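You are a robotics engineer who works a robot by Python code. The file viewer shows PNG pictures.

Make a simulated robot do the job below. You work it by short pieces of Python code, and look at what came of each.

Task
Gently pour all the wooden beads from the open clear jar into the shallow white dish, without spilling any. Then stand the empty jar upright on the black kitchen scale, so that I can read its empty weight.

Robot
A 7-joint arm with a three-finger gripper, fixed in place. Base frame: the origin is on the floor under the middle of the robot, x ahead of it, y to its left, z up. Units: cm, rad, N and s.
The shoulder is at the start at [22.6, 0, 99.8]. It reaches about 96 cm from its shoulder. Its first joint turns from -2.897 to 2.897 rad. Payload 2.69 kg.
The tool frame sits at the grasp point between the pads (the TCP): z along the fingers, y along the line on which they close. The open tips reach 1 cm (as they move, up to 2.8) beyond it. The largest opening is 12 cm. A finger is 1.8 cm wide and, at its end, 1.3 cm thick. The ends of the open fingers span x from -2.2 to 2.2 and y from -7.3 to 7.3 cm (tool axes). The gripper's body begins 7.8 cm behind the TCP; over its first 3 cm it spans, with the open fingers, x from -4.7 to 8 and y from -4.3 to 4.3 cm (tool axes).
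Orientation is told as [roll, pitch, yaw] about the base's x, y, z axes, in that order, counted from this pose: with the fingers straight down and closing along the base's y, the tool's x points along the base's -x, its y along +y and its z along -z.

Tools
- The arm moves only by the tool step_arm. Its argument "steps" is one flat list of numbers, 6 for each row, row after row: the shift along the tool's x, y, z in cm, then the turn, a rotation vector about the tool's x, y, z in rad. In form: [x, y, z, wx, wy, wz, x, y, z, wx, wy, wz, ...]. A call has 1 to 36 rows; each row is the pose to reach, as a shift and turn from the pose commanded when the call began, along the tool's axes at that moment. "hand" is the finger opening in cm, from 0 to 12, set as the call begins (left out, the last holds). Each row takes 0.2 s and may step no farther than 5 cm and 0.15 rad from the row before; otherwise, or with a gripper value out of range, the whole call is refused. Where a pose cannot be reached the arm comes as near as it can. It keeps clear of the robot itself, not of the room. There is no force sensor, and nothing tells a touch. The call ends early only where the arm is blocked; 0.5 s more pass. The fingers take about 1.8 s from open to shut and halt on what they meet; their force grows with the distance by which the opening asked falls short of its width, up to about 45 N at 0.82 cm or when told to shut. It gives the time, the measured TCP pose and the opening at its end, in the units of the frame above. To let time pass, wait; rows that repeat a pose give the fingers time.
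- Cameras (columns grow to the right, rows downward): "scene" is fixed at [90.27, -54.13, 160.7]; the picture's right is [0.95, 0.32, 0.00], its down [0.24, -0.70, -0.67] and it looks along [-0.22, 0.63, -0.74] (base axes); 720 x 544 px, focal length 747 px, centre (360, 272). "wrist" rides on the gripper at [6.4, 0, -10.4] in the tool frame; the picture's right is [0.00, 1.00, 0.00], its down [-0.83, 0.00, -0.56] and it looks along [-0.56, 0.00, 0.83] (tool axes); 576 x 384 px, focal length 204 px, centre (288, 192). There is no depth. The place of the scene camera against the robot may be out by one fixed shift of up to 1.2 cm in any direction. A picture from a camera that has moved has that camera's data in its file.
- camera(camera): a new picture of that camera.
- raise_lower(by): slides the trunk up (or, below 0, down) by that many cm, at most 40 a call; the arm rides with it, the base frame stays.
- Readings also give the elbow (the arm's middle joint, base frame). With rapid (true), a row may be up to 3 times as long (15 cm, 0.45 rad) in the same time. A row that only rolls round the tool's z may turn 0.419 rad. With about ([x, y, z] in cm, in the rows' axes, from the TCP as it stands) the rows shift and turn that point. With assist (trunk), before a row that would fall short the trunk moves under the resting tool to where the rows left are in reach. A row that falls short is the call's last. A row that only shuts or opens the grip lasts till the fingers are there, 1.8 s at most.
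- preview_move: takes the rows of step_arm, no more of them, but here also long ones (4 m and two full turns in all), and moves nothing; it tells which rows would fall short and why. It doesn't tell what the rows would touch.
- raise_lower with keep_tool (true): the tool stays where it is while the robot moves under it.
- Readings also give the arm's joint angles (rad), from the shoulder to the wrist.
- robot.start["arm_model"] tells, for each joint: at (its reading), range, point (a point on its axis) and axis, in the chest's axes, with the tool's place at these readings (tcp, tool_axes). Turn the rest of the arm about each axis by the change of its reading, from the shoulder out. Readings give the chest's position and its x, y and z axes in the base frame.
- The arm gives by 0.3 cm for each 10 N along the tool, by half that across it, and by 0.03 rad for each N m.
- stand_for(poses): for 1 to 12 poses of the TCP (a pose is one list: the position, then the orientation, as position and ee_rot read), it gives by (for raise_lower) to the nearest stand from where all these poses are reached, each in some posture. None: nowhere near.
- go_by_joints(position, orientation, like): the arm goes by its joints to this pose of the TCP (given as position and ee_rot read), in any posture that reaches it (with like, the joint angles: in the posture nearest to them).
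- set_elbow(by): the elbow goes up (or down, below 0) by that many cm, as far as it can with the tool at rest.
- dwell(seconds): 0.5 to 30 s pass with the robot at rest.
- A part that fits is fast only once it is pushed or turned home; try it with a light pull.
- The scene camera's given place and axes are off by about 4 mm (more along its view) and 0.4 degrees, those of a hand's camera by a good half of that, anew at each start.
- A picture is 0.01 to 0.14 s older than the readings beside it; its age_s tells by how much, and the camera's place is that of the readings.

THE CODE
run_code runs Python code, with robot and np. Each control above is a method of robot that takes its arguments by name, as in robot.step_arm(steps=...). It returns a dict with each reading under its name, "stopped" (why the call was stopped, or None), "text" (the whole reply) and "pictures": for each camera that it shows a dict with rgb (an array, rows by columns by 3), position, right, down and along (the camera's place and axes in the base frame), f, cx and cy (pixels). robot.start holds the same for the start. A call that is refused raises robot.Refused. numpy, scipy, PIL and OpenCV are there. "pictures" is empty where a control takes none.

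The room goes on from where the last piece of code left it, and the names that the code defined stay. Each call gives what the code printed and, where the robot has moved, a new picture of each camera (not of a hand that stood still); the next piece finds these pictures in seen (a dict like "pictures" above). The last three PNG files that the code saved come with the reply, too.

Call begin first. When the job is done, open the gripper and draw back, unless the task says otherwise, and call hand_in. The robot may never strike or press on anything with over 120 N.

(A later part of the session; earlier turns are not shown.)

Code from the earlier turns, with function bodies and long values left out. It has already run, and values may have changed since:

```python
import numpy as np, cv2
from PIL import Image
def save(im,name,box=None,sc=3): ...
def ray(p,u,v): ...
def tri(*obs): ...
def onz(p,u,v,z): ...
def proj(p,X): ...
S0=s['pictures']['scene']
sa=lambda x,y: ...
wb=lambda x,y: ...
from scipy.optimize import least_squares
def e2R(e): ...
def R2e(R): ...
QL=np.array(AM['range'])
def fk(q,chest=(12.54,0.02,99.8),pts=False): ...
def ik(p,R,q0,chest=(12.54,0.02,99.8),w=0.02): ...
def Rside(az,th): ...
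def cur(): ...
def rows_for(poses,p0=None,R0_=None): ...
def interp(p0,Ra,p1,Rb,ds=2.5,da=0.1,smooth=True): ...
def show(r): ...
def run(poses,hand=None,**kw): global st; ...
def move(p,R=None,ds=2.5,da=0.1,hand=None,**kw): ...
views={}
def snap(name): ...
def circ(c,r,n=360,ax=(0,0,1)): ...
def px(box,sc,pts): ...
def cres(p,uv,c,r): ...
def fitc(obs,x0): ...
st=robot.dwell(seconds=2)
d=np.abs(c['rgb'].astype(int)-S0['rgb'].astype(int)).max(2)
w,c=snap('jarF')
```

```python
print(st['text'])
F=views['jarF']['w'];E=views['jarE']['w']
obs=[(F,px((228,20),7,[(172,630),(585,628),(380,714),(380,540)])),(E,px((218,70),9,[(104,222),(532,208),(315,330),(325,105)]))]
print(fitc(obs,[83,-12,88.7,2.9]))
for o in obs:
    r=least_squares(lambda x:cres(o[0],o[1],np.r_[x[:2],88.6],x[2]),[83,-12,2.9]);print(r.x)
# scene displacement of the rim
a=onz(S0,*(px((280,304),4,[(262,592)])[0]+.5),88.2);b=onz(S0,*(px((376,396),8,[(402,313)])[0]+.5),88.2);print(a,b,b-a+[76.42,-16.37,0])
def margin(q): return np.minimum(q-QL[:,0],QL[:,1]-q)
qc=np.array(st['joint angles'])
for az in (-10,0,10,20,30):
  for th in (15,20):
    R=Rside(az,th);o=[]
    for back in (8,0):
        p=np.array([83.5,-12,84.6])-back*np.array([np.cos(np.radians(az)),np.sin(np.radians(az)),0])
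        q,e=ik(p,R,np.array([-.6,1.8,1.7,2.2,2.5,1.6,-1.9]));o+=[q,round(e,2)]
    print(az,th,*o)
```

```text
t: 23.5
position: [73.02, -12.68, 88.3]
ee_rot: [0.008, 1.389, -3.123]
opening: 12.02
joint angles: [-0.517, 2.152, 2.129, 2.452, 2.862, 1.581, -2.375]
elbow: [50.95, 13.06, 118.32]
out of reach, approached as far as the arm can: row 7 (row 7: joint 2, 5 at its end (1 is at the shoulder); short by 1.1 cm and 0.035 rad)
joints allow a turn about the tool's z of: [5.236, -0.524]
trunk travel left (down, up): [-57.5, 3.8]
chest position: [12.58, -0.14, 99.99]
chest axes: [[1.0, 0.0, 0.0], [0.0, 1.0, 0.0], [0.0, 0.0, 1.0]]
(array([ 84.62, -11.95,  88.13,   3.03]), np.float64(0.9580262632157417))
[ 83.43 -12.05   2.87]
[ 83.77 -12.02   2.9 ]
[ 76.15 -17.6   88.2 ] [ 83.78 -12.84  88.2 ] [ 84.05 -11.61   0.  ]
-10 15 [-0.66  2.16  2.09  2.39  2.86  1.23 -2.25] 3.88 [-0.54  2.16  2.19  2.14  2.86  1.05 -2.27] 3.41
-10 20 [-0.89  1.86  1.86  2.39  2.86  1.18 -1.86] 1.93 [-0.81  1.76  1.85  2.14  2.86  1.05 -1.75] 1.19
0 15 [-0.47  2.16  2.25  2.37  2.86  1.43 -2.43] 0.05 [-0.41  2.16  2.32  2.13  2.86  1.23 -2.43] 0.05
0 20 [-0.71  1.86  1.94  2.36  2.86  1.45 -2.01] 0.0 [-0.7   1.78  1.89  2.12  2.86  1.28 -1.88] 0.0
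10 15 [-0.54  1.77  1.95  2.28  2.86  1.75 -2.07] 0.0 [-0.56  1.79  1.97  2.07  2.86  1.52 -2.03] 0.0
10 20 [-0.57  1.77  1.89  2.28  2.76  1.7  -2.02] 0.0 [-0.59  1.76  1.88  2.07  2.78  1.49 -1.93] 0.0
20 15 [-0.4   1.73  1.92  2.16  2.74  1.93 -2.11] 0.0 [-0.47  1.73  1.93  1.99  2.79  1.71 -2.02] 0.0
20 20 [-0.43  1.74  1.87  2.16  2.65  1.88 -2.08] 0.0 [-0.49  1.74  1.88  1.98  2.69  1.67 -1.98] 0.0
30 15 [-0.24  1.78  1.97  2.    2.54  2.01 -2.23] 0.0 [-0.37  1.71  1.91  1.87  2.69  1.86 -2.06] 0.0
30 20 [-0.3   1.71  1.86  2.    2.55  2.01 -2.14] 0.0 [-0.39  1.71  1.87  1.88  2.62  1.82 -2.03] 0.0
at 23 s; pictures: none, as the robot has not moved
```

```python
def run(poses,hand=None,**kw):
    global st
    for i in range(0,len(poses),36):
        a=dict(steps=rows_for(poses[i:i+36]),**kw)
        if hand is not None: a['hand']=hand
        st=robot.step_arm(**a)
        if st['stopped'] or 'out of reach' in st['text'] or 'short' in st['text']: print(st['text']);break
    show(st);return st
def dirv(a): return np.array([np.cos(np.radians(a)),np.sin(np.radians(a)),0])
JAR=np.array([83.7,-11.9,84.6]);Rg=Rside(20,18)
move([72,-15,90],Rg,da=0.08,ds=2)
move(JAR-7.5*dirv(20)+[0,0,0.8],Rg,ds=1.5)
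w,c=snap('jarG');save(w['rgb'],'a.png',(218,60,358,240),6)
```

```text
{'t': 25.5, 'position': [71.76, -15.09, 90.13], 'ee_rot': [0.0, 1.262, -2.795], 'opening': 12.02, 'joint angles': [-0.382, 1.984, 1.859, 2.283, 2.421, 1.901, -2.238], 'elbow': [54.8, 9.41, 113.44], 'chest position': [12.58, -0.15, 99.94], 'stopped': None}
{'t': 27.5, 'position': [76.75, -14.54, 85.28], 'ee_rot': [-0.004, 1.255, -2.794], 'opening': 12.02, 'joint angles': [-0.368, 1.906, 1.984, 2.15, 2.545, 1.791, -2.227], 'elbow': [55.96, 9.43, 110.25], 'chest position': [12.58, -0.14, 99.94], 'stopped': None}
at 28 s; pictures: scene, wrist, a.png
```

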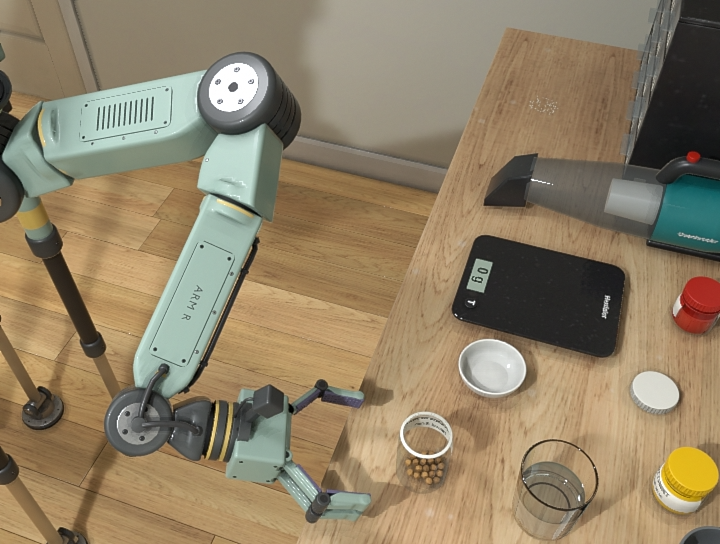

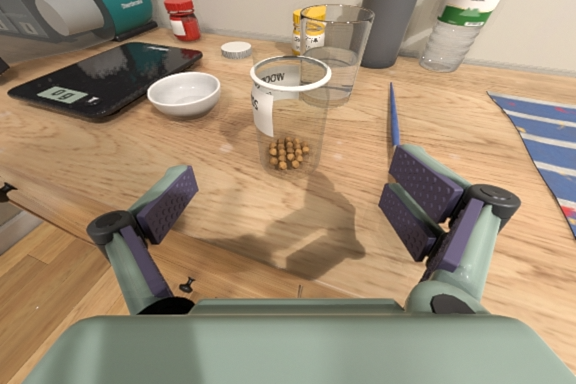

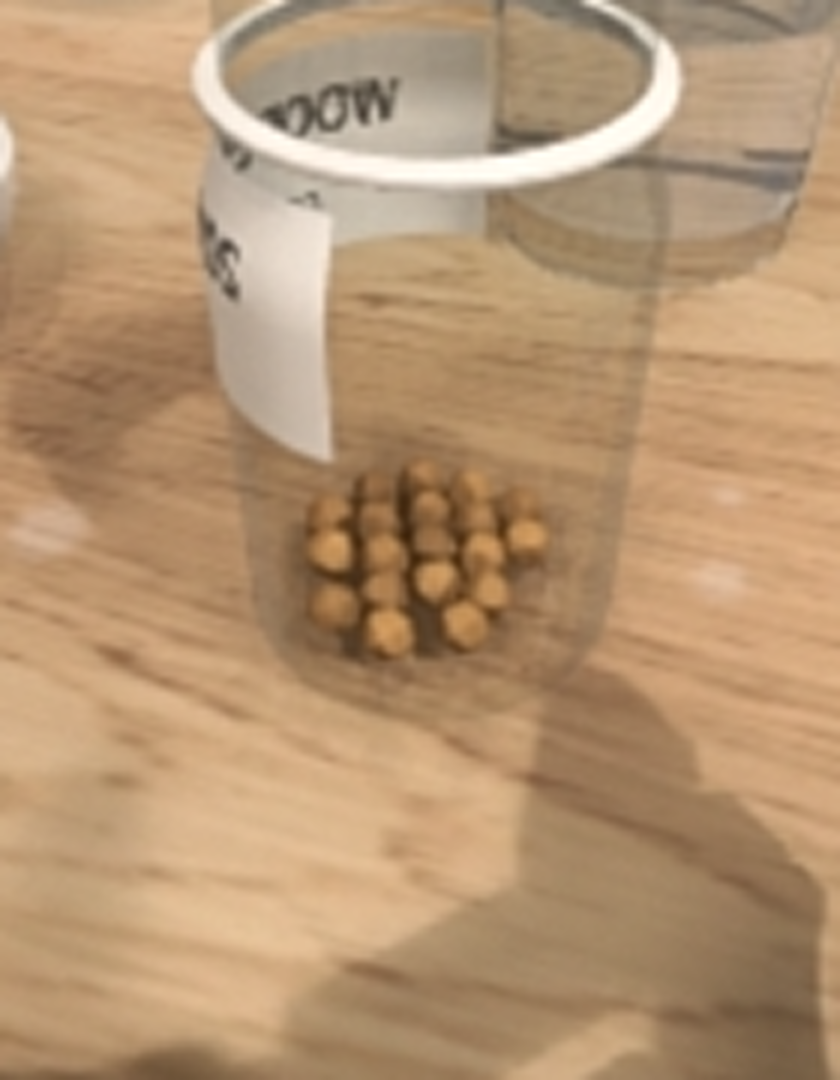

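```python
G=views['jarG']['w']
def overlay(p,curves,name,box,sc,pts=()):
    im=cv2.resize(p['rgb'][box[1]:box[3],box[0]:box[2]],None,fx=sc,fy=sc,interpolation=cv2.INTER_CUBIC).copy()
    for C in curves:
        for u,v in proj(p,C)[::4]:
            cv2.circle(im,(int((u-box[0])*sc),int((v-box[1])*sc)),1,(255,0,0),-1)
    for X in pts:
        u,v=proj(p,X);cv2.circle(im,(int((u-box[0])*sc),int((v-box[1])*sc)),4,(0,0,255),1)
    Image.fromarray(im).save(name)
obsG=[(G,px((218,60),6,[(191,80),(682,88),(440,188),(270,160),(600,162)]))]
print(fitc(obs+obsG,[83,-12,88.7,2.9]))
r=least_squares(lambda x:cres(*obsG[0],np.r_[x[:2],88.5],x[2]),[83,-12,2.9]);print(r.x)
overlay(G,[circ([83.8,-12,88.5],2.93),circ([83.8,-12,80.3],3.1),circ([83.8,-12,86.5],3.1),circ([89.09,3.75,82.88],4.31)],'a.png',(138,40,358,200),6)
overlay(views['jarC']['w'],[circ([76.42,-16.37,88.5],2.93),circ([76.42,-16.37,80.3],3.1)],'b.png',(218,20,358,160),6)
```

```text
(array([ 83.94, -11.95,  88.47,   2.88]), np.float64(2.827612177060372))
[ 83.96 -11.93   2.89]
at 28 s; pictures: a.png, b.png
```

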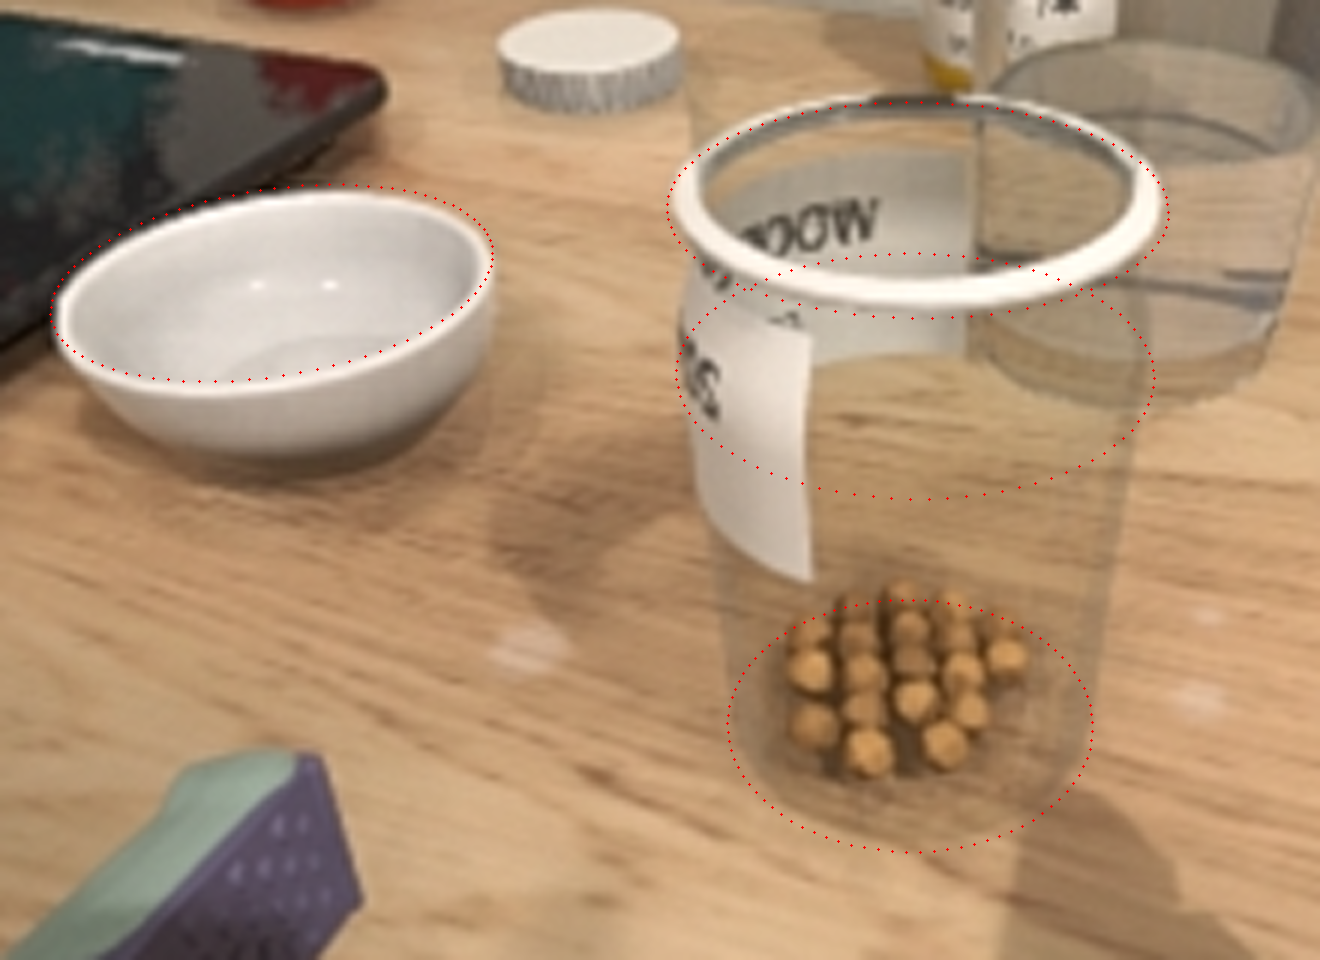

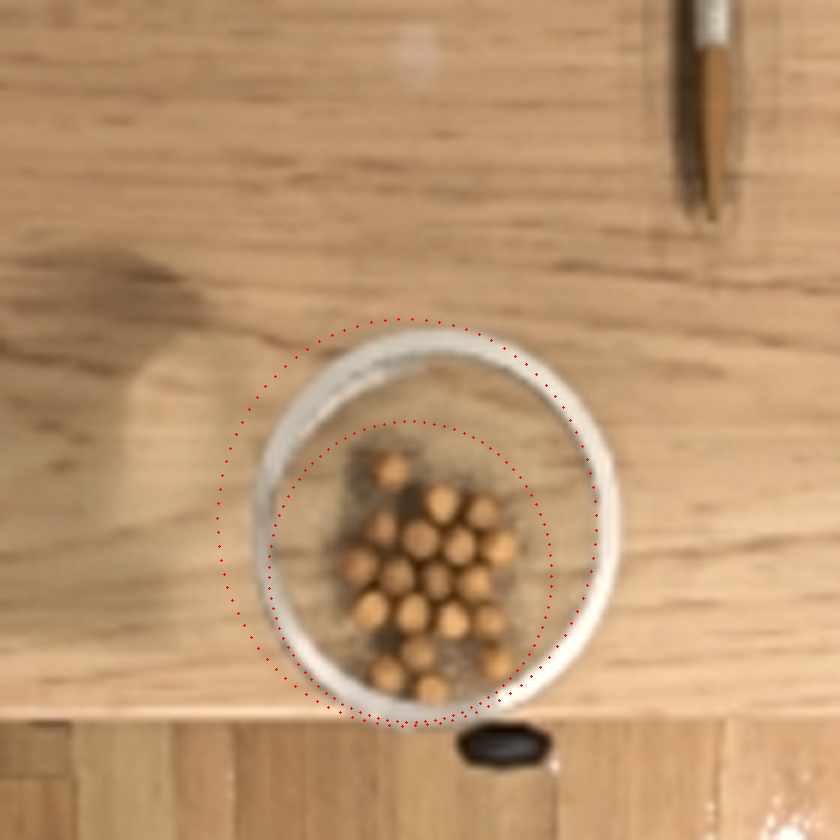

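```python
JAR=np.array([83.9,-11.75,84.1])
move(JAR,Rg,ds=1.0)
w,c=snap('jarH');save(c['rgb'],'a.png',(280,360,520,544),5)
```

```text
{'t': 30.4, 'position': [84.04, -11.65, 84.16], 'ee_rot': [-0.004, 1.255, -2.794], 'opening': 12.02, 'joint angles': [-0.415, 1.895, 2.039, 1.979, 2.613, 1.59, -2.155], 'elbow': [55.5, 11.0, 109.77], 'chest position': [12.57, 0.0, 99.78], 'stopped': None}
at 30 s; pictures: scene, wrist, a.png
```

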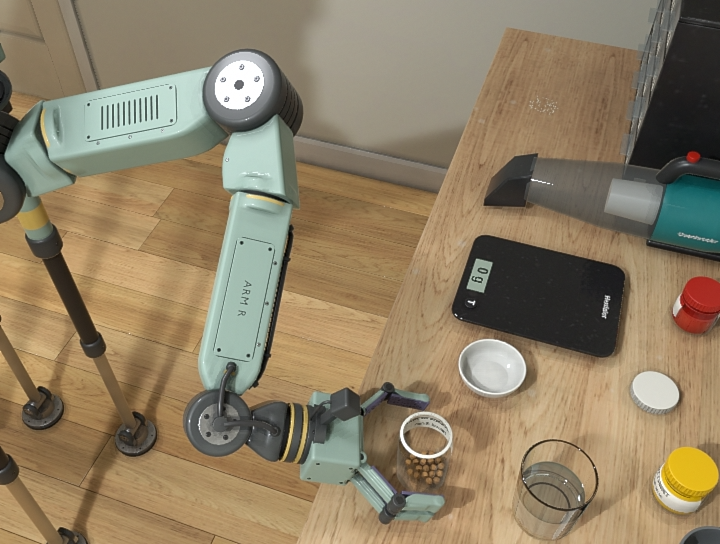

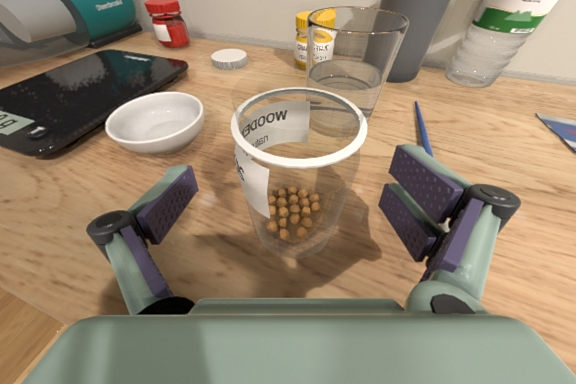

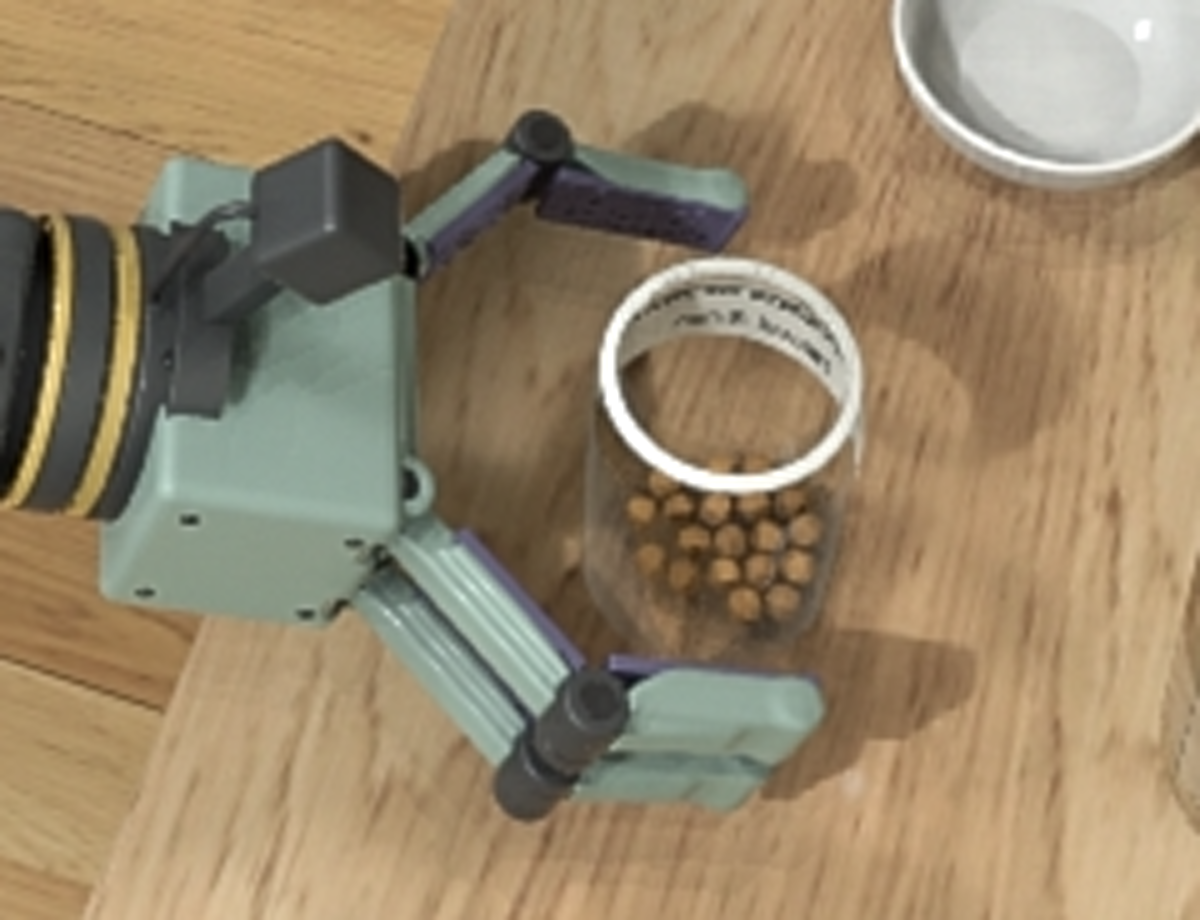

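```python
p,R=cur()
move(p+0.2*R[:,1],Rg,ds=1.0)
def grip(o,n=4):
    global st
    st=robot.step_arm(steps=[0.]*6*n,hand=o);show(st)
grip(7.0)
w,c=snap('jarI');save(w['rgb'],'a.png',(188,70,408,290),4)
grip(6.3)
grip(5.6,6)
w,c=snap('jarJ');save(w['rgb'],'b.png',(188,70,408,290),4)
```

```text
{'t': 31.0, 'position': [83.94, -11.84, 84.21], 'ee_rot': [-0.002, 1.255, -2.794], 'opening': 12.02, 'joint angles': [-0.41, 1.894, 2.037, 1.976, 2.611, 1.593, -2.154], 'elbow': [55.81, 10.89, 109.43], 'chest position': [12.57, 0.0, 99.79], 'stopped': None}
{'t': 32.8, 'position': [83.97, -11.87, 84.17], 'ee_rot': [-0.002, 1.255, -2.794], 'opening': 7.04, 'joint angles': [-0.41, 1.894, 2.037, 1.974, 2.611, 1.592, -2.152], 'elbow': [55.81, 10.89, 109.43], 'chest position': [12.57, 0.0, 99.78], 'stopped': None}
{'t': 34.0, 'position': [83.97, -11.87, 84.17], 'ee_rot': [-0.002, 1.255, -2.794], 'opening': 6.35, 'joint angles': [-0.41, 1.894, 2.037, 1.974, 2.611, 1.592, -2.152], 'elbow': [55.81, 10.89, 109.43], 'chest position': [12.57, 0.0, 99.78], 'stopped': None}
{'t': 36.0, 'position': [83.97, -11.87, 84.18], 'ee_rot': [-0.002, 1.255, -2.794], 'opening': 5.82, 'joint angles': [-0.41, 1.894, 2.037, 1.974, 2.611, 1.592, -2.152], 'elbow': [55.81, 10.89, 109.43], 'chest position': [12.57, 0.0, 99.79], 'stopped': None}
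at 36 s; pictures: scene, wrist, a.png, b.png
```

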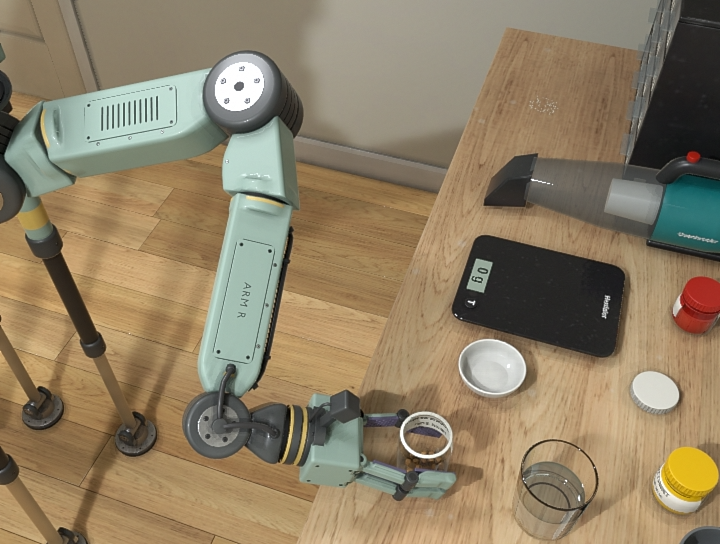

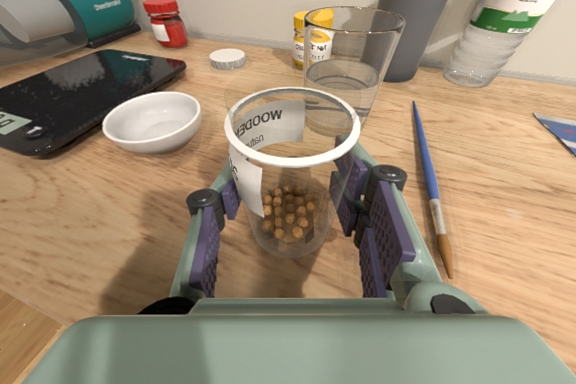

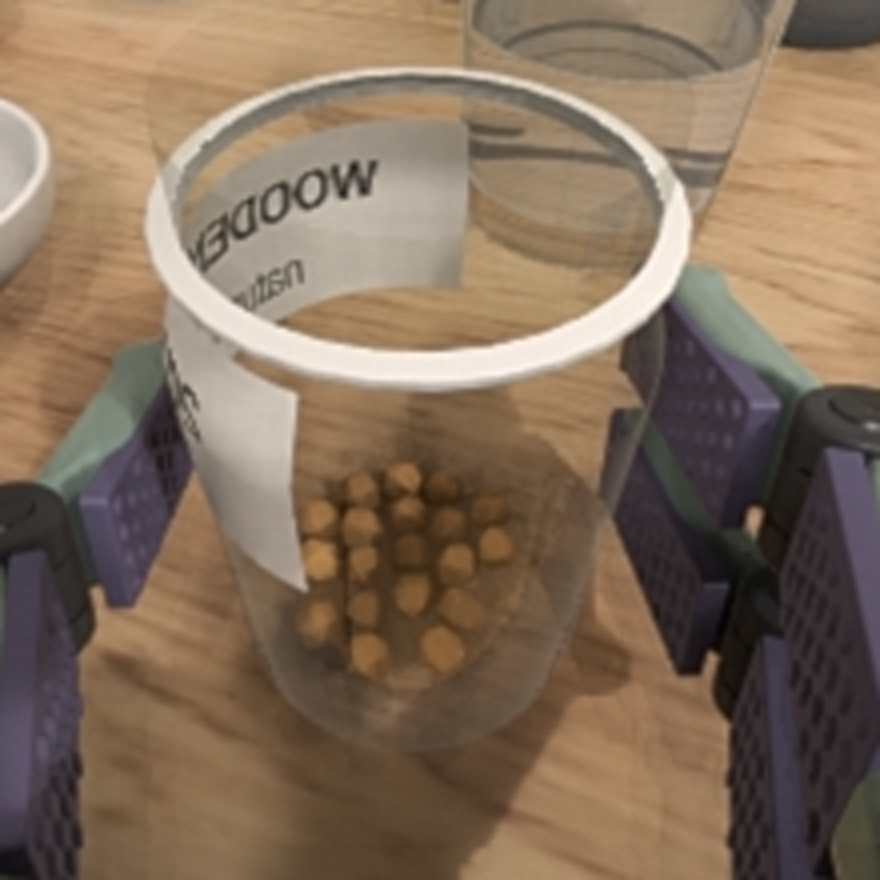

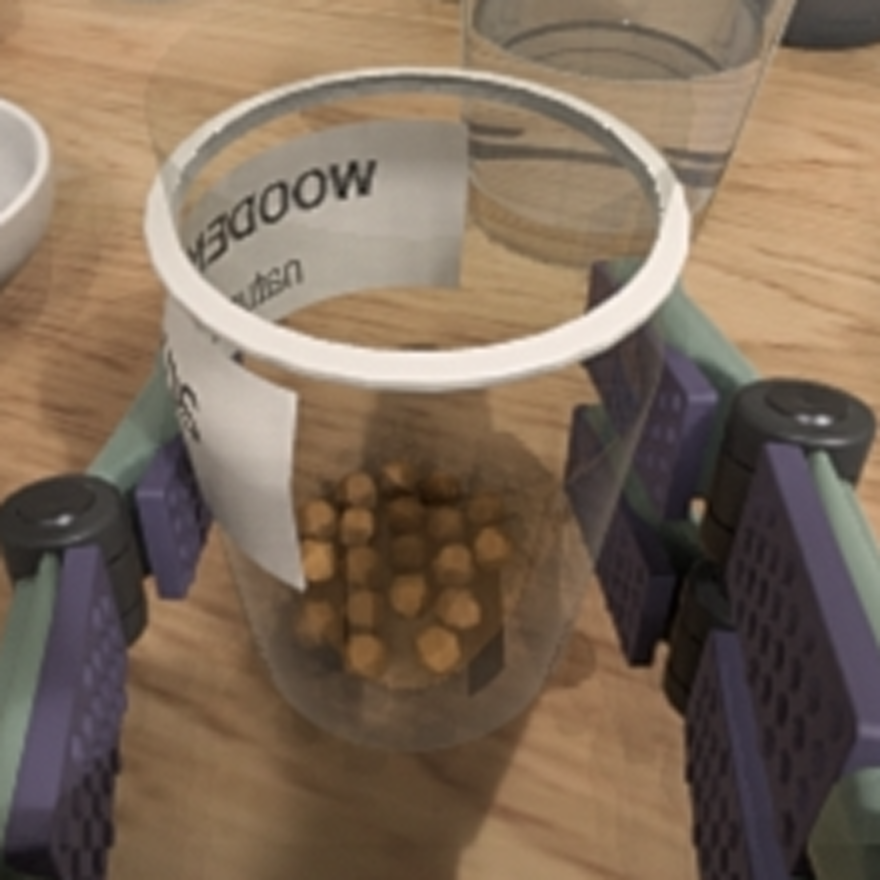

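```python
Pgrasp,Rgrasp=cur()
move(Pgrasp+[0,0,3],Rg,ds=0.8)
move([80,-10,97],Rg,ds=1.5)
w,c=snap('lift')
def enh(im,name,box,sc,lo=2,hi=98):
    a=im[box[1]:box[3],box[0]:box[2]].astype(float)
    l,h=np.percentile(a,[lo,hi],axis=(0,1))
    a=np.clip((a-l)/(h-l)*255,0,255).astype(np.uint8)
    save(a,name,None,sc)
enh(w['rgb'],'a.png',(208,40,378,180),7,10,90)
enh(views['jarF']['w']['rgb'],'b.png',(238,70,328,140),12,10,90)
enh(views['jarJ']['w']['rgb'],'c.png',(208,40,378,180),7,10,90)
```

```text
{'t': 37.5, 'position': [84.06, -11.91, 87.31], 'ee_rot': [-0.001, 1.262, -2.793], 'opening': 5.82, 'joint angles': [-0.433, 1.937, 1.983, 1.988, 2.571, 1.59, -2.115], 'elbow': [54.63, 11.37, 111.31], 'chest position': [12.57, 0.0, 99.78], 'stopped': None}
{'t': 40.2, 'position': [79.9, -9.85, 96.97], 'ee_rot': [-0.003, 1.259, -2.796], 'opening': 5.82, 'joint angles': [-0.625, 2.011, 1.688, 2.149, 2.452, 1.67, -1.951], 'elbow': [51.46, 16.29, 114.79], 'chest position': [12.61, 0.08, 99.67], 'stopped': None}
at 40 s; pictures: scene, wrist, a.png, b.png, c.png
```

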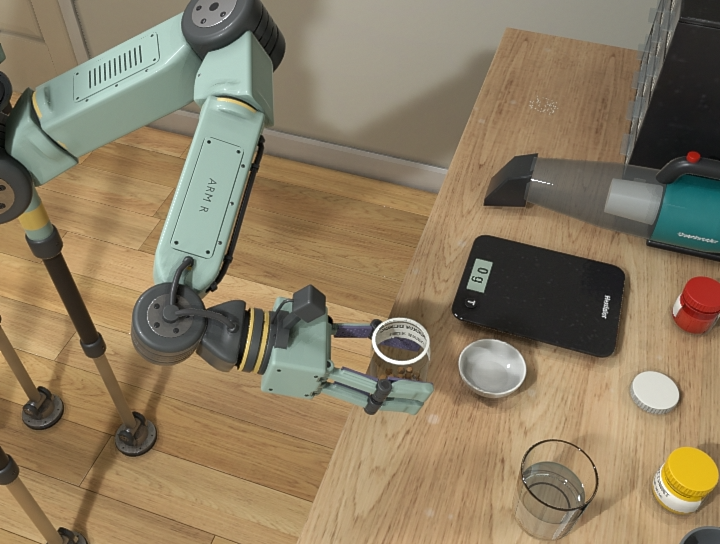

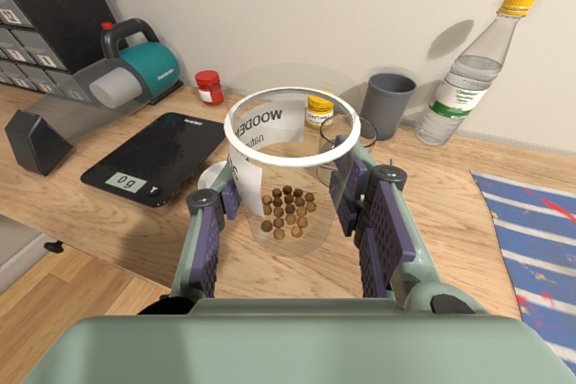

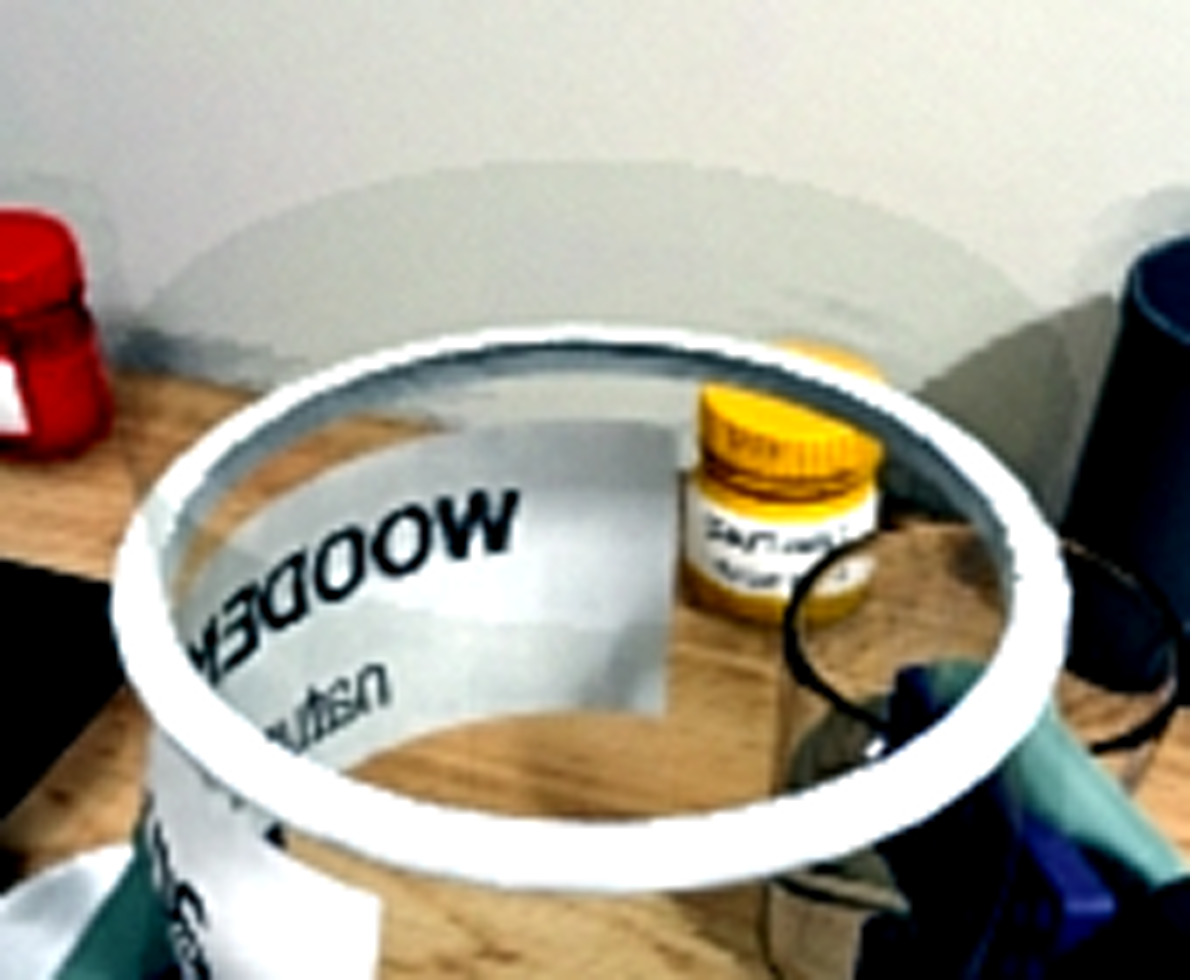

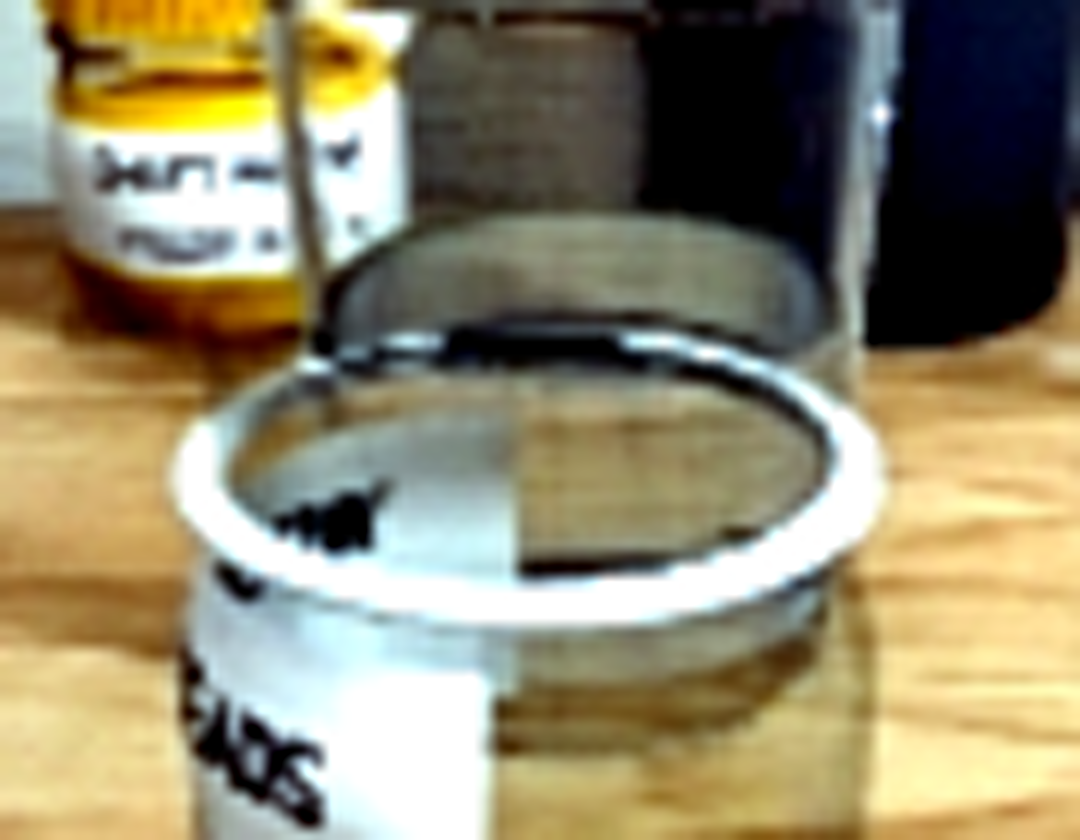

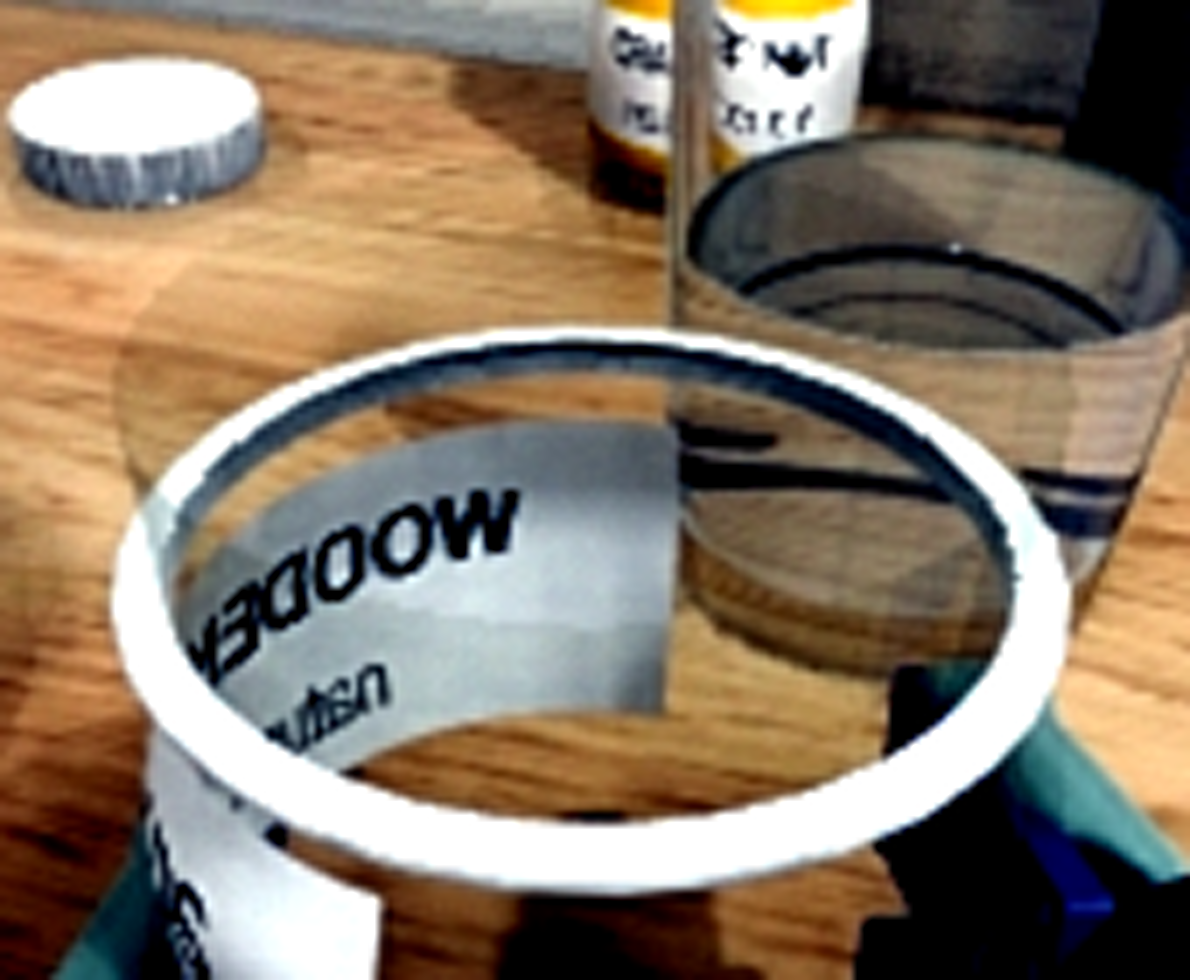

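```python
Jw=views['jarJ']['w']
ring=px((208,40),7,[(110,600),(1071,600),(595,325),(595,893),(250,795),(950,800),(280,402),(920,402)])
lip=px((208,40),7,[(112,380),(1082,400),(600,160),(550,620),(300,215),(900,220)])
for zz in (88.4,88.55,88.7):
    r=least_squares(lambda x:cres(Jw,ring,np.r_[x[:2],zz],x[2]),[84,-12,2.9]);cxy=r.x[:2]
    r2=least_squares(lambda x:cres(Jw,lip,np.r_[cxy,x[0]],x[1]),[90,2.6])
    print(zz,r.x,r2.x,r2.fun)
print(Pgrasp)
overlay(Jw,[circ([*cxy,88.7],r.x[2]),circ([*cxy,r2.x[0]],r2.x[1]),circ([*cxy,80.3],3.0),circ([*cxy,86.8],3.0)],'a.png',(198,50,388,270),5)
```

```text
88.4 [ 83.96 -12.26   2.88] [89.63  2.52] [ 1.74  0.43  0.49 -0.77 -1.   -0.83]
88.55 [ 83.73 -12.34   2.79] [89.75  2.45] [ 1.74  0.43  0.49 -0.77 -1.   -0.83]
88.7 [ 83.51 -12.41   2.7 ] [89.86  2.37] [ 1.74  0.43  0.49 -0.77 -1.   -0.83]
[ 83.97 -11.87  84.18]
at 40 s; pictures: a.png
```

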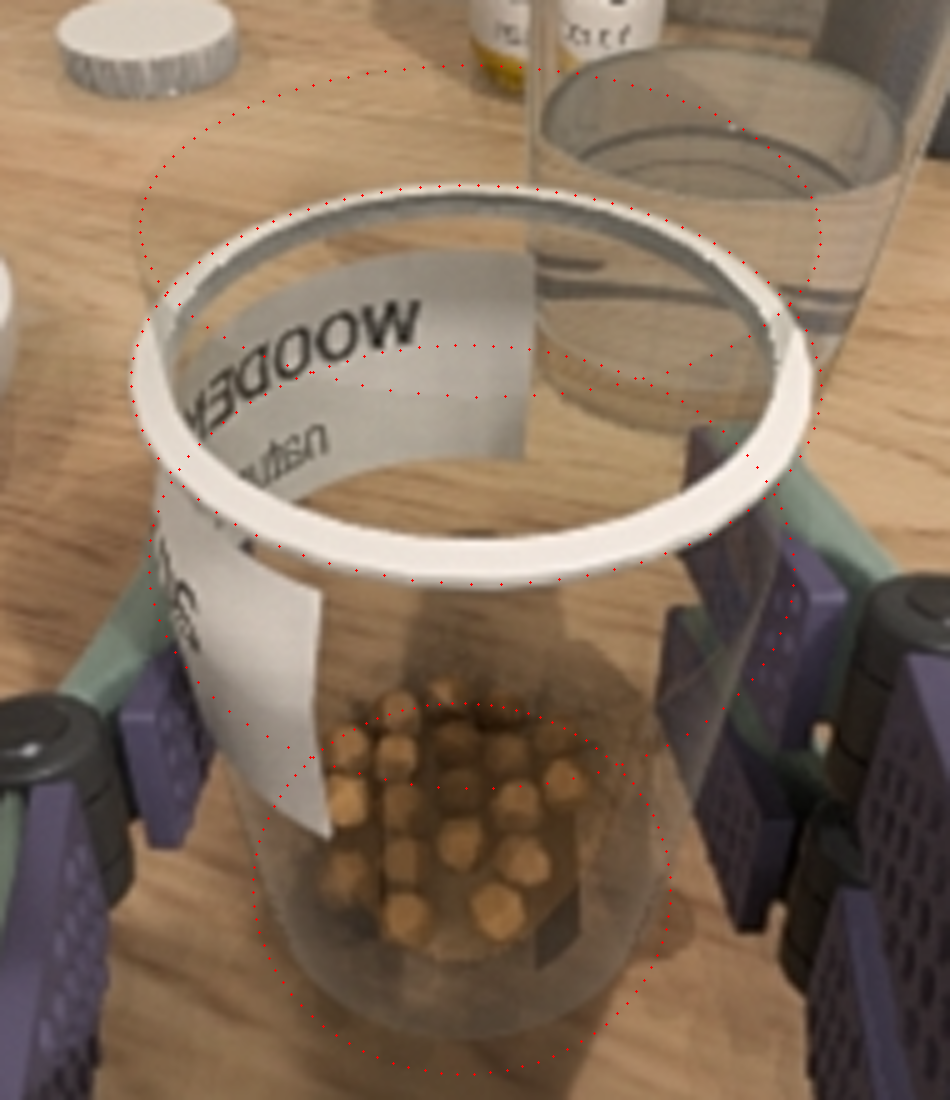

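```python
TH=18.0
DISH=np.array([89.05,3.55,82.85])
def jar_axes(A,al):
    a=np.radians(al);P=dirv(A);U=np.array([0,0,1.])
    return np.cos(a)*P-np.sin(a)*U, np.sin(a)*P+np.cos(a)*U   # p,u
def lipz(al): return np.interp(al,[60,75,85,92,100,110,120,130,150],[86.5,85,84.2,83.85,83.45,82.9,82.4,82.2,82.3])
def lipd(al): return np.interp(al,[60,90,110,130,150],[1.3,1.3,1.1,0.9,1.2])
def pour_pose(A,al,dz=0,off=(0,0,0)):
    pp,uu=jar_axes(A,al)
    L=np.r_[DISH[:2],lipz(al)+dz]-lipd(al)*dirv(A)+off
    return L-2.5*pp-5.5*uu, Rside(A,TH+al)
prof=[(5.5,2.5),(5.0,2.5),(4.45,2.87),(4.05,2.87),(3.5,2.85)]+[(u,3.0) for u in np.arange(3.2,-4.2,-.25)]
def boxpts(x,y,z): return np.array([[a,b,c] for a in np.linspace(*x,4) for b in np.linspace(*y,4) for c in np.linspace(*z,6)])
hand={'fing':np.r_[boxpts((-2.2,2.2),(2.9,4.4),(-3,2.6)),boxpts((-.9,.9),(-4.4,-2.9),(-3,2.6))],'body':boxpts((-4.7,4.7),(-4.3,4.3),(-16,-7.8)),'cam':boxpts((4,9.5),(-2,2),(-14,-8.5))}
def rimdist(X): return np.hypot(np.linalg.norm(X[:,:2]-DISH[:2],axis=1)-4.15,X[:,2]-82.7).min()-0.15
for A in (-180,-165,-150):
    q=np.array([-.5,1.85,1.45,.8,1.4,1.8,2.3]);print('A',A)
    for al in (70,78,85,92,100,110,120,130,140,150):
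        p,R=pour_pose(A,al);q,e=ik(p,R,q)
        pp,uu=jar_axes(A,al)
        JP=np.concatenate([circ(p+u*uu,r,72,uu) for u,r in prof])
        H={k:p+v@R.T for k,v in hand.items()}
        print(al,p,q,'err %.2f'%e,'jar-rim %.2f'%rimdist(JP),'fing-rim %.2f'%rimdist(H['fing']),'zmin',{k:round(v[:,2].min(),1) for k,v in H.items()})
```

```text
A -180
70 [96.37  3.55 85.97] [-0.22  1.7   1.53  0.34  1.57  1.69  3.  ] err 2.58 jar-rim 1.01 fing-rim 1.67 zmin {'fing': np.float64(83.3), 'body': np.float64(93.6), 'cam': np.float64(94.6)}
78 [96.25  3.55 86.06] [-0.25  1.7   1.53  0.39  1.58  1.6   2.99] err 0.00 jar-rim 0.78 fing-rim 1.80 zmin {'fing': np.float64(83.2), 'body': np.float64(93.3), 'cam': np.float64(93.5)}
85 [96.05  3.55 86.21] [-0.46  1.69  1.5   0.81  1.61  1.49  2.79] err 0.00 jar-rim 0.60 fing-rim 1.92 zmin {'fing': np.float64(83.2), 'body': np.float64(92.8), 'cam': np.float64(92.4)}
92 [95.74  3.55 86.54] [-0.58  1.68  1.49  1.05  1.67  1.38  2.66] err 0.00 jar-rim 0.60 fing-rim 2.03 zmin {'fing': np.float64(83.3), 'body': np.float64(92.3), 'cam': np.float64(91.3)}
100 [95.23  3.55 86.87] [-0.69  1.67  1.49  1.26  1.77  1.27  2.53] err 0.00 jar-rim 0.60 fing-rim 2.05 zmin {'fing': np.float64(83.5), 'body': np.float64(91.5), 'cam': np.float64(89.9)}
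110 [94.46  3.55 87.13] [-0.81  1.64  1.5   1.48  1.95  1.15  2.38] err 0.00 jar-rim 0.58 fing-rim 1.99 zmin {'fing': np.float64(83.7), 'body': np.float64(90.4), 'cam': np.float64(88.0)}
120 [93.56  3.55 87.32] [-0.9   1.59  1.5   1.66  2.18  1.06  2.22] err 0.00 jar-rim 0.67 fing-rim 1.88 zmin {'fing': np.float64(83.9), 'body': np.float64(89.0), 'cam': np.float64(85.9)}
130 [92.56  3.55 87.65] [-0.97  1.51  1.51  1.8   2.45  1.01  2.09] err 0.00 jar-rim 1.06 fing-rim 1.96 zmin {'fing': np.float64(84.4), 'body': np.float64(87.8), 'cam': np.float64(84.1)}
140 [91.72  3.55 88.07] [-1.03  1.4   1.52  1.9   2.74  0.97  1.99] err 0.00 jar-rim 1.44 fing-rim 2.41 zmin {'fing': np.float64(85.1), 'body': np.float64(86.6), 'cam': np.float64(82.4)}
150 [90.83  3.55 88.31] [-1.02  0.94  1.23  1.95  2.86  0.96  2.45] err 2.37 jar-rim 1.55 fing-rim 2.85 zmin {'fing': np.float64(85.6), 'body': np.float64(85.3), 'cam': np.float64(80.8)}
A -165
70 [96.12  5.45 85.97] [-0.17  1.71  1.6   0.2   1.51  1.68  2.86] err 2.27 jar-rim 1.01 fing-rim 1.67 zmin {'fing': np.float64(83.3), 'body': np.float64(93.6), 'cam': np.float64(94.6)}
78 [96.    5.41 86.06] [-0.08  1.71  1.61  0.03  1.55  1.61  2.93] err 0.16 jar-rim 0.78 fing-rim 1.80 zmin {'fing': np.float64(83.2), 'body': np.float64(93.3), 'cam': np.float64(93.5)}
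85 [95.81  5.36 86.21] [-0.08  1.71  1.46  0.03  1.72  1.54  2.92] err 2.52 jar-rim 0.60 fing-rim 1.92 zmin {'fing': np.float64(83.2), 'body': np.float64(92.8), 'cam': np.float64(92.4)}
92 [95.51  5.28 86.54] [-0.07  1.71  1.24  0.03  1.97  1.48  2.91] err 4.93 jar-rim 0.60 fing-rim 2.03 zmin {'fing': np.float64(83.3), 'body': np.float64(92.3), 'cam': np.float64(91.3)}
100 [95.02  5.15 86.87] [-0.05  1.7   1.06  0.03  2.2   1.4   2.89] err 7.78 jar-rim 0.60 fing-rim 2.05 zmin {'fing': np.float64(83.5), 'body': np.float64(91.5), 'cam': np.float64(89.9)}
110 [94.28  4.95 87.13] [-0.03  1.7   0.96  0.03  2.36  1.31  2.85] err 11.42 jar-rim 0.58 fing-rim 1.99 zmin {'fing': np.float64(83.7), 'body': np.float64(90.4), 'cam': np.float64(88.0)}
120 [93.41  4.72 87.32] [-0.    1.68  1.02  0.03  2.39  1.2   2.78] err 15.06 jar-rim 0.67 fing-rim 1.88 zmin {'fing': np.float64(83.9), 'body': np.float64(89.0), 'cam': np.float64(85.9)}
130 [92.44  4.46 87.65] [0.04 1.66 1.14 0.03 2.42 1.09 2.64] err 18.58 jar-rim 1.06 fing-rim 1.96 zmin {'fing': np.float64(84.4), 'body': np.float64(87.8), 'cam': np.float64(84.1)}
140 [91.63  4.24 88.07] [0.1  1.62 1.61 0.03 2.23 0.97 2.37] err 21.59 jar-rim 1.44 fing-rim 2.41 zmin {'fing': np.float64(85.1), 'body': np.float64(86.6), 'cam': np.float64(82.4)}
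150 [90.77  4.01 88.31] [0.19 1.48 2.57 0.03 1.9  0.88 1.74] err 23.68 jar-rim 1.55 fing-rim 2.85 zmin {'fing': np.float64(85.6), 'body': np.float64(85.3), 'cam': np.float64(80.8)}
A -150
70 [95.39  7.21 85.97] [-0.2   1.71  1.66  0.2   1.44  1.69  2.62] err 1.78 jar-rim 1.01 fing-rim 1.67 zmin {'fing': np.float64(83.3), 'body': np.float64(93.6), 'cam': np.float64(94.6)}
78 [95.29  7.15 86.06] [-0.1   1.71  1.66  0.03  1.52  1.62  2.69] err 0.46 jar-rim 0.78 fing-rim 1.80 zmin {'fing': np.float64(83.2), 'body': np.float64(93.3), 'cam': np.float64(93.5)}
85 [95.11  7.05 86.21] [-0.08  1.71  1.53  0.03  1.71  1.56  2.67] err 2.63 jar-rim 0.60 fing-rim 1.92 zmin {'fing': np.float64(83.2), 'body': np.float64(92.8), 'cam': np.float64(92.4)}
92 [94.84  6.89 86.54] [-0.06  1.71  1.37  0.03  1.93  1.51  2.64] err 4.83 jar-rim 0.60 fing-rim 2.03 zmin {'fing': np.float64(83.3), 'body': np.float64(92.3), 'cam': np.float64(91.3)}
100 [94.4   6.64 86.87] [-0.03  1.7   1.24  0.03  2.14  1.44  2.6 ] err 7.40 jar-rim 0.60 fing-rim 2.05 zmin {'fing': np.float64(83.5), 'body': np.float64(91.5), 'cam': np.float64(89.9)}
110 [93.74  6.26 87.13] [0.01 1.69 1.25 0.03 2.25 1.36 2.52] err 10.59 jar-rim 0.58 fing-rim 1.99 zmin {'fing': np.float64(83.7), 'body': np.float64(90.4), 'cam': np.float64(88.0)}
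120 [92.96  5.81 87.32] [0.06 1.67 1.37 0.03 2.29 1.28 2.39] err 13.65 jar-rim 0.67 fing-rim 1.88 zmin {'fing': np.float64(83.9), 'body': np.float64(89.0), 'cam': np.float64(85.9)}
130 [92.09  5.3  87.65] [0.12 1.63 1.74 0.03 2.15 1.21 2.21] err 16.40 jar-rim 1.06 fing-rim 1.96 zmin {'fing': np.float64(84.4), 'body': np.float64(87.8), 'cam': np.float64(84.1)}
140 [91.36  4.89 88.07] [0.19 1.57 2.37 0.03 1.81 1.16 1.94] err 18.46 jar-rim 1.44 fing-rim 2.41 zmin {'fing': np.float64(85.1), 'body': np.float64(86.6), 'cam': np.float64(82.4)}
150 [90.6   4.44 88.31] [0.24 1.47 2.57 0.03 1.97 1.16 1.6 ] err 19.66 jar-rim 1.55 fing-rim 2.85 zmin {'fing': np.float64(85.6), 'body': np.float64(85.3), 'cam': np.float64(80.8)}
at 40 s; pictures: none, as the robot has not moved
```

```python
for ch in (99.8,102.8):
  for A in (-165,-150,-135):
    q=np.array([-.9,1.6,1.5,1.6,2.1,1.06,2.0]);print('A',A,'chest',ch)
    out={}
    for seq in ((120,130,140,148),(120,110,100,92,85,78)):
        qq=q.copy()
        for al in seq:
            p,R=pour_pose(A,al);qq,e=ik(p,R,qq,chest=(12.6,0.02,ch));out[al]=(qq,round(e,2),fk(qq,(12.6,0.02,ch),True)[2][3])
    for al in (78,85,92,110,130,140,148): print(al,*out[al])
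```

```text
A -165 chest 99.8
78 [-0.28  1.68  1.45  0.43  1.68  1.63  2.73] 0.0 [ 57.89   6.61 104.22]
85 [-0.47  1.67  1.45  0.82  1.71  1.54  2.53] 0.0 [ 56.11  13.07 103.69]
92 [-0.58  1.67  1.46  1.05  1.78  1.45  2.4 ] 0.0 [ 54.52  16.6  103.57]
110 [-0.76  1.67  1.53  1.48  2.04  1.26  2.09] 0.0 [ 50.91  22.21 103.54]
130 [-0.88  1.64  1.61  1.79  2.51  1.2   1.74] 0.0 [ 48.23  25.45 101.96]
140 [-0.91  1.59  1.66  1.88  2.78  1.23  1.61] 0.0 [ 47.48  26.27 100.16]
148 [-0.82  1.92  2.    1.93  2.86  1.17  1.12] 0.0 [ 48.46  22.77 110.85]
A -150 chest 99.8
78 [-0.34  1.67  1.41  0.51  1.74  1.66  2.45] 0.0 [ 57.51   8.54 103.88]
85 [-0.48  1.66  1.42  0.83  1.78  1.59  2.28] 0.0 [ 55.99  13.47 103.35]
92 [-0.57  1.66  1.45  1.04  1.85  1.53  2.15] 0.0 [ 54.71  16.29 103.31]
110 [-0.7   1.68  1.54  1.43  2.1   1.42  1.85] 0.0 [ 52.15  20.5  103.74]
130 [-0.76  1.69  1.67  1.72  2.49  1.42  1.53] 0.0 [ 50.88  22.22 103.74]
140 [-0.76  1.69  1.74  1.8   2.69  1.47  1.41] 0.0 [ 50.89  22.28 103.34]
148 [-0.75  1.68  1.81  1.84  2.86  1.53  1.32] 0.0 [ 51.14  22.03 102.87]
A -135 chest 99.8
78 [-0.4   1.65  1.37  0.61  1.77  1.69  2.16] 0.0 [ 56.94  10.76 103.44]
85 [-0.49  1.65  1.41  0.85  1.83  1.65  2.02] 0.0 [ 55.8   13.98 103.09]
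92 [-0.55  1.65  1.44  1.03  1.9   1.61  1.91] 0.0 [ 54.91  15.92 103.17]
110 [-0.64  1.68  1.55  1.36  2.13  1.57  1.64] 0.0 [ 53.46  18.44 103.89]
130 [-0.64  1.72  1.71  1.59  2.42  1.62  1.38] 0.0 [ 53.31  18.52 104.55]
140 [-0.62  1.73  1.79  1.65  2.57  1.68  1.27] 0.0 [ 53.71  17.81 104.64]
148 [-0.59  1.73  1.87  1.68  2.69  1.74  1.2 ] 0.0 [ 54.2   16.97 104.5 ]
A -165 chest 102.8
78 [-0.32  1.64  1.45  0.5   1.69  1.59  2.7 ] 0.0 [ 57.8    7.86 105.59]
85 [-0.48  1.62  1.46  0.85  1.73  1.5   2.51] 0.0 [ 56.05  13.58 105.11]
92 [-0.59  1.62  1.48  1.07  1.8   1.42  2.38] 0.0 [ 54.48  16.96 104.99]
110 [-0.77  1.63  1.56  1.49  2.09  1.24  2.06] 0.0 [ 50.96  22.37 104.91]
130 [-0.88  1.59  1.65  1.79  2.57  1.19  1.72] 0.0 [ 48.33  25.44 103.06]
140 [-0.91  1.54  1.7   1.87  2.84  1.22  1.59] 0.0 [ 47.53  26.17 101.14]
148 [-0.67  2.05  2.25  1.92  2.86  1.14  0.86] 0.0 [ 50.16  18.25 117.5 ]
A -150 chest 102.8
78 [-0.36  1.62  1.41  0.56  1.75  1.62  2.43] 0.0 [ 57.42   9.52 105.21]
85 [-0.49  1.61  1.43  0.86  1.8   1.56  2.26] 0.0 [ 55.92  13.96 104.72]
92 [-0.58  1.61  1.47  1.07  1.88  1.5   2.13] 0.0 [ 54.66  16.65 104.67]
110 [-0.71  1.63  1.57  1.45  2.15  1.39  1.82] 0.0 [ 52.22  20.66 105.03]
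130 [-0.76  1.64  1.7   1.71  2.54  1.41  1.51] 0.0 [ 51.08  22.22 104.82]
140 [-0.76  1.63  1.77  1.79  2.75  1.47  1.38] 0.0 [ 51.12  22.21 104.33]
148 [-0.72  1.69  1.9   1.82  2.86  1.51  1.23] 0.0 [ 51.71  21.24 106.05]
A -135 chest 102.8
78 [-0.42  1.61  1.38  0.65  1.79  1.66  2.14] 0.0 [ 56.84  11.52 104.76]
85 [-0.51  1.6   1.42  0.88  1.85  1.62  2.  ] 0.0 [ 55.73  14.45 104.43]
92 [-0.56  1.61  1.46  1.05  1.93  1.58  1.89] 0.0 [ 54.86  16.28 104.5 ]
110 [-0.64  1.64  1.58  1.37  2.17  1.55  1.62] 0.0 [ 53.53  18.61 105.17]
130 [-0.64  1.67  1.73  1.59  2.47  1.61  1.35] 0.0 [ 53.55  18.52 105.67]
140 [-0.61  1.67  1.82  1.64  2.62  1.68  1.25] 0.0 [ 54.    17.73 105.67]
148 [-0.58  1.68  1.9   1.67  2.74  1.74  1.18] 0.0 [ 54.52  16.82 105.45]
at 40 s; pictures: none, as the robot has not moved
```

```python
A=-155
poses=interp(*cur(),np.array([82,-2,98.]),Rside(0,TH+60),ds=1.5,da=0.055)
print(len(poses),robot.preview_move(steps=rows_for(poses[:36]))['text'])
run(poses)
w,c=snap('t60');save(w['rgb'],'a.png',(188,50,408,270),4)
```

```text
32 every row is in reach
{'t': 46.7, 'position': [82.06, -2.17, 97.99], 'ee_rot': [0.004, 0.209, 3.142], 'opening': 5.82, 'joint angles': [-0.721, 1.838, 1.311, 1.449, 1.475, 1.7, -0.766], 'elbow': [50.81, 20.4, 109.96], 'chest position': [12.59, -0.0, 99.83], 'stopped': None}
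at 47 s; pictures: scene, wrist, a.png
```

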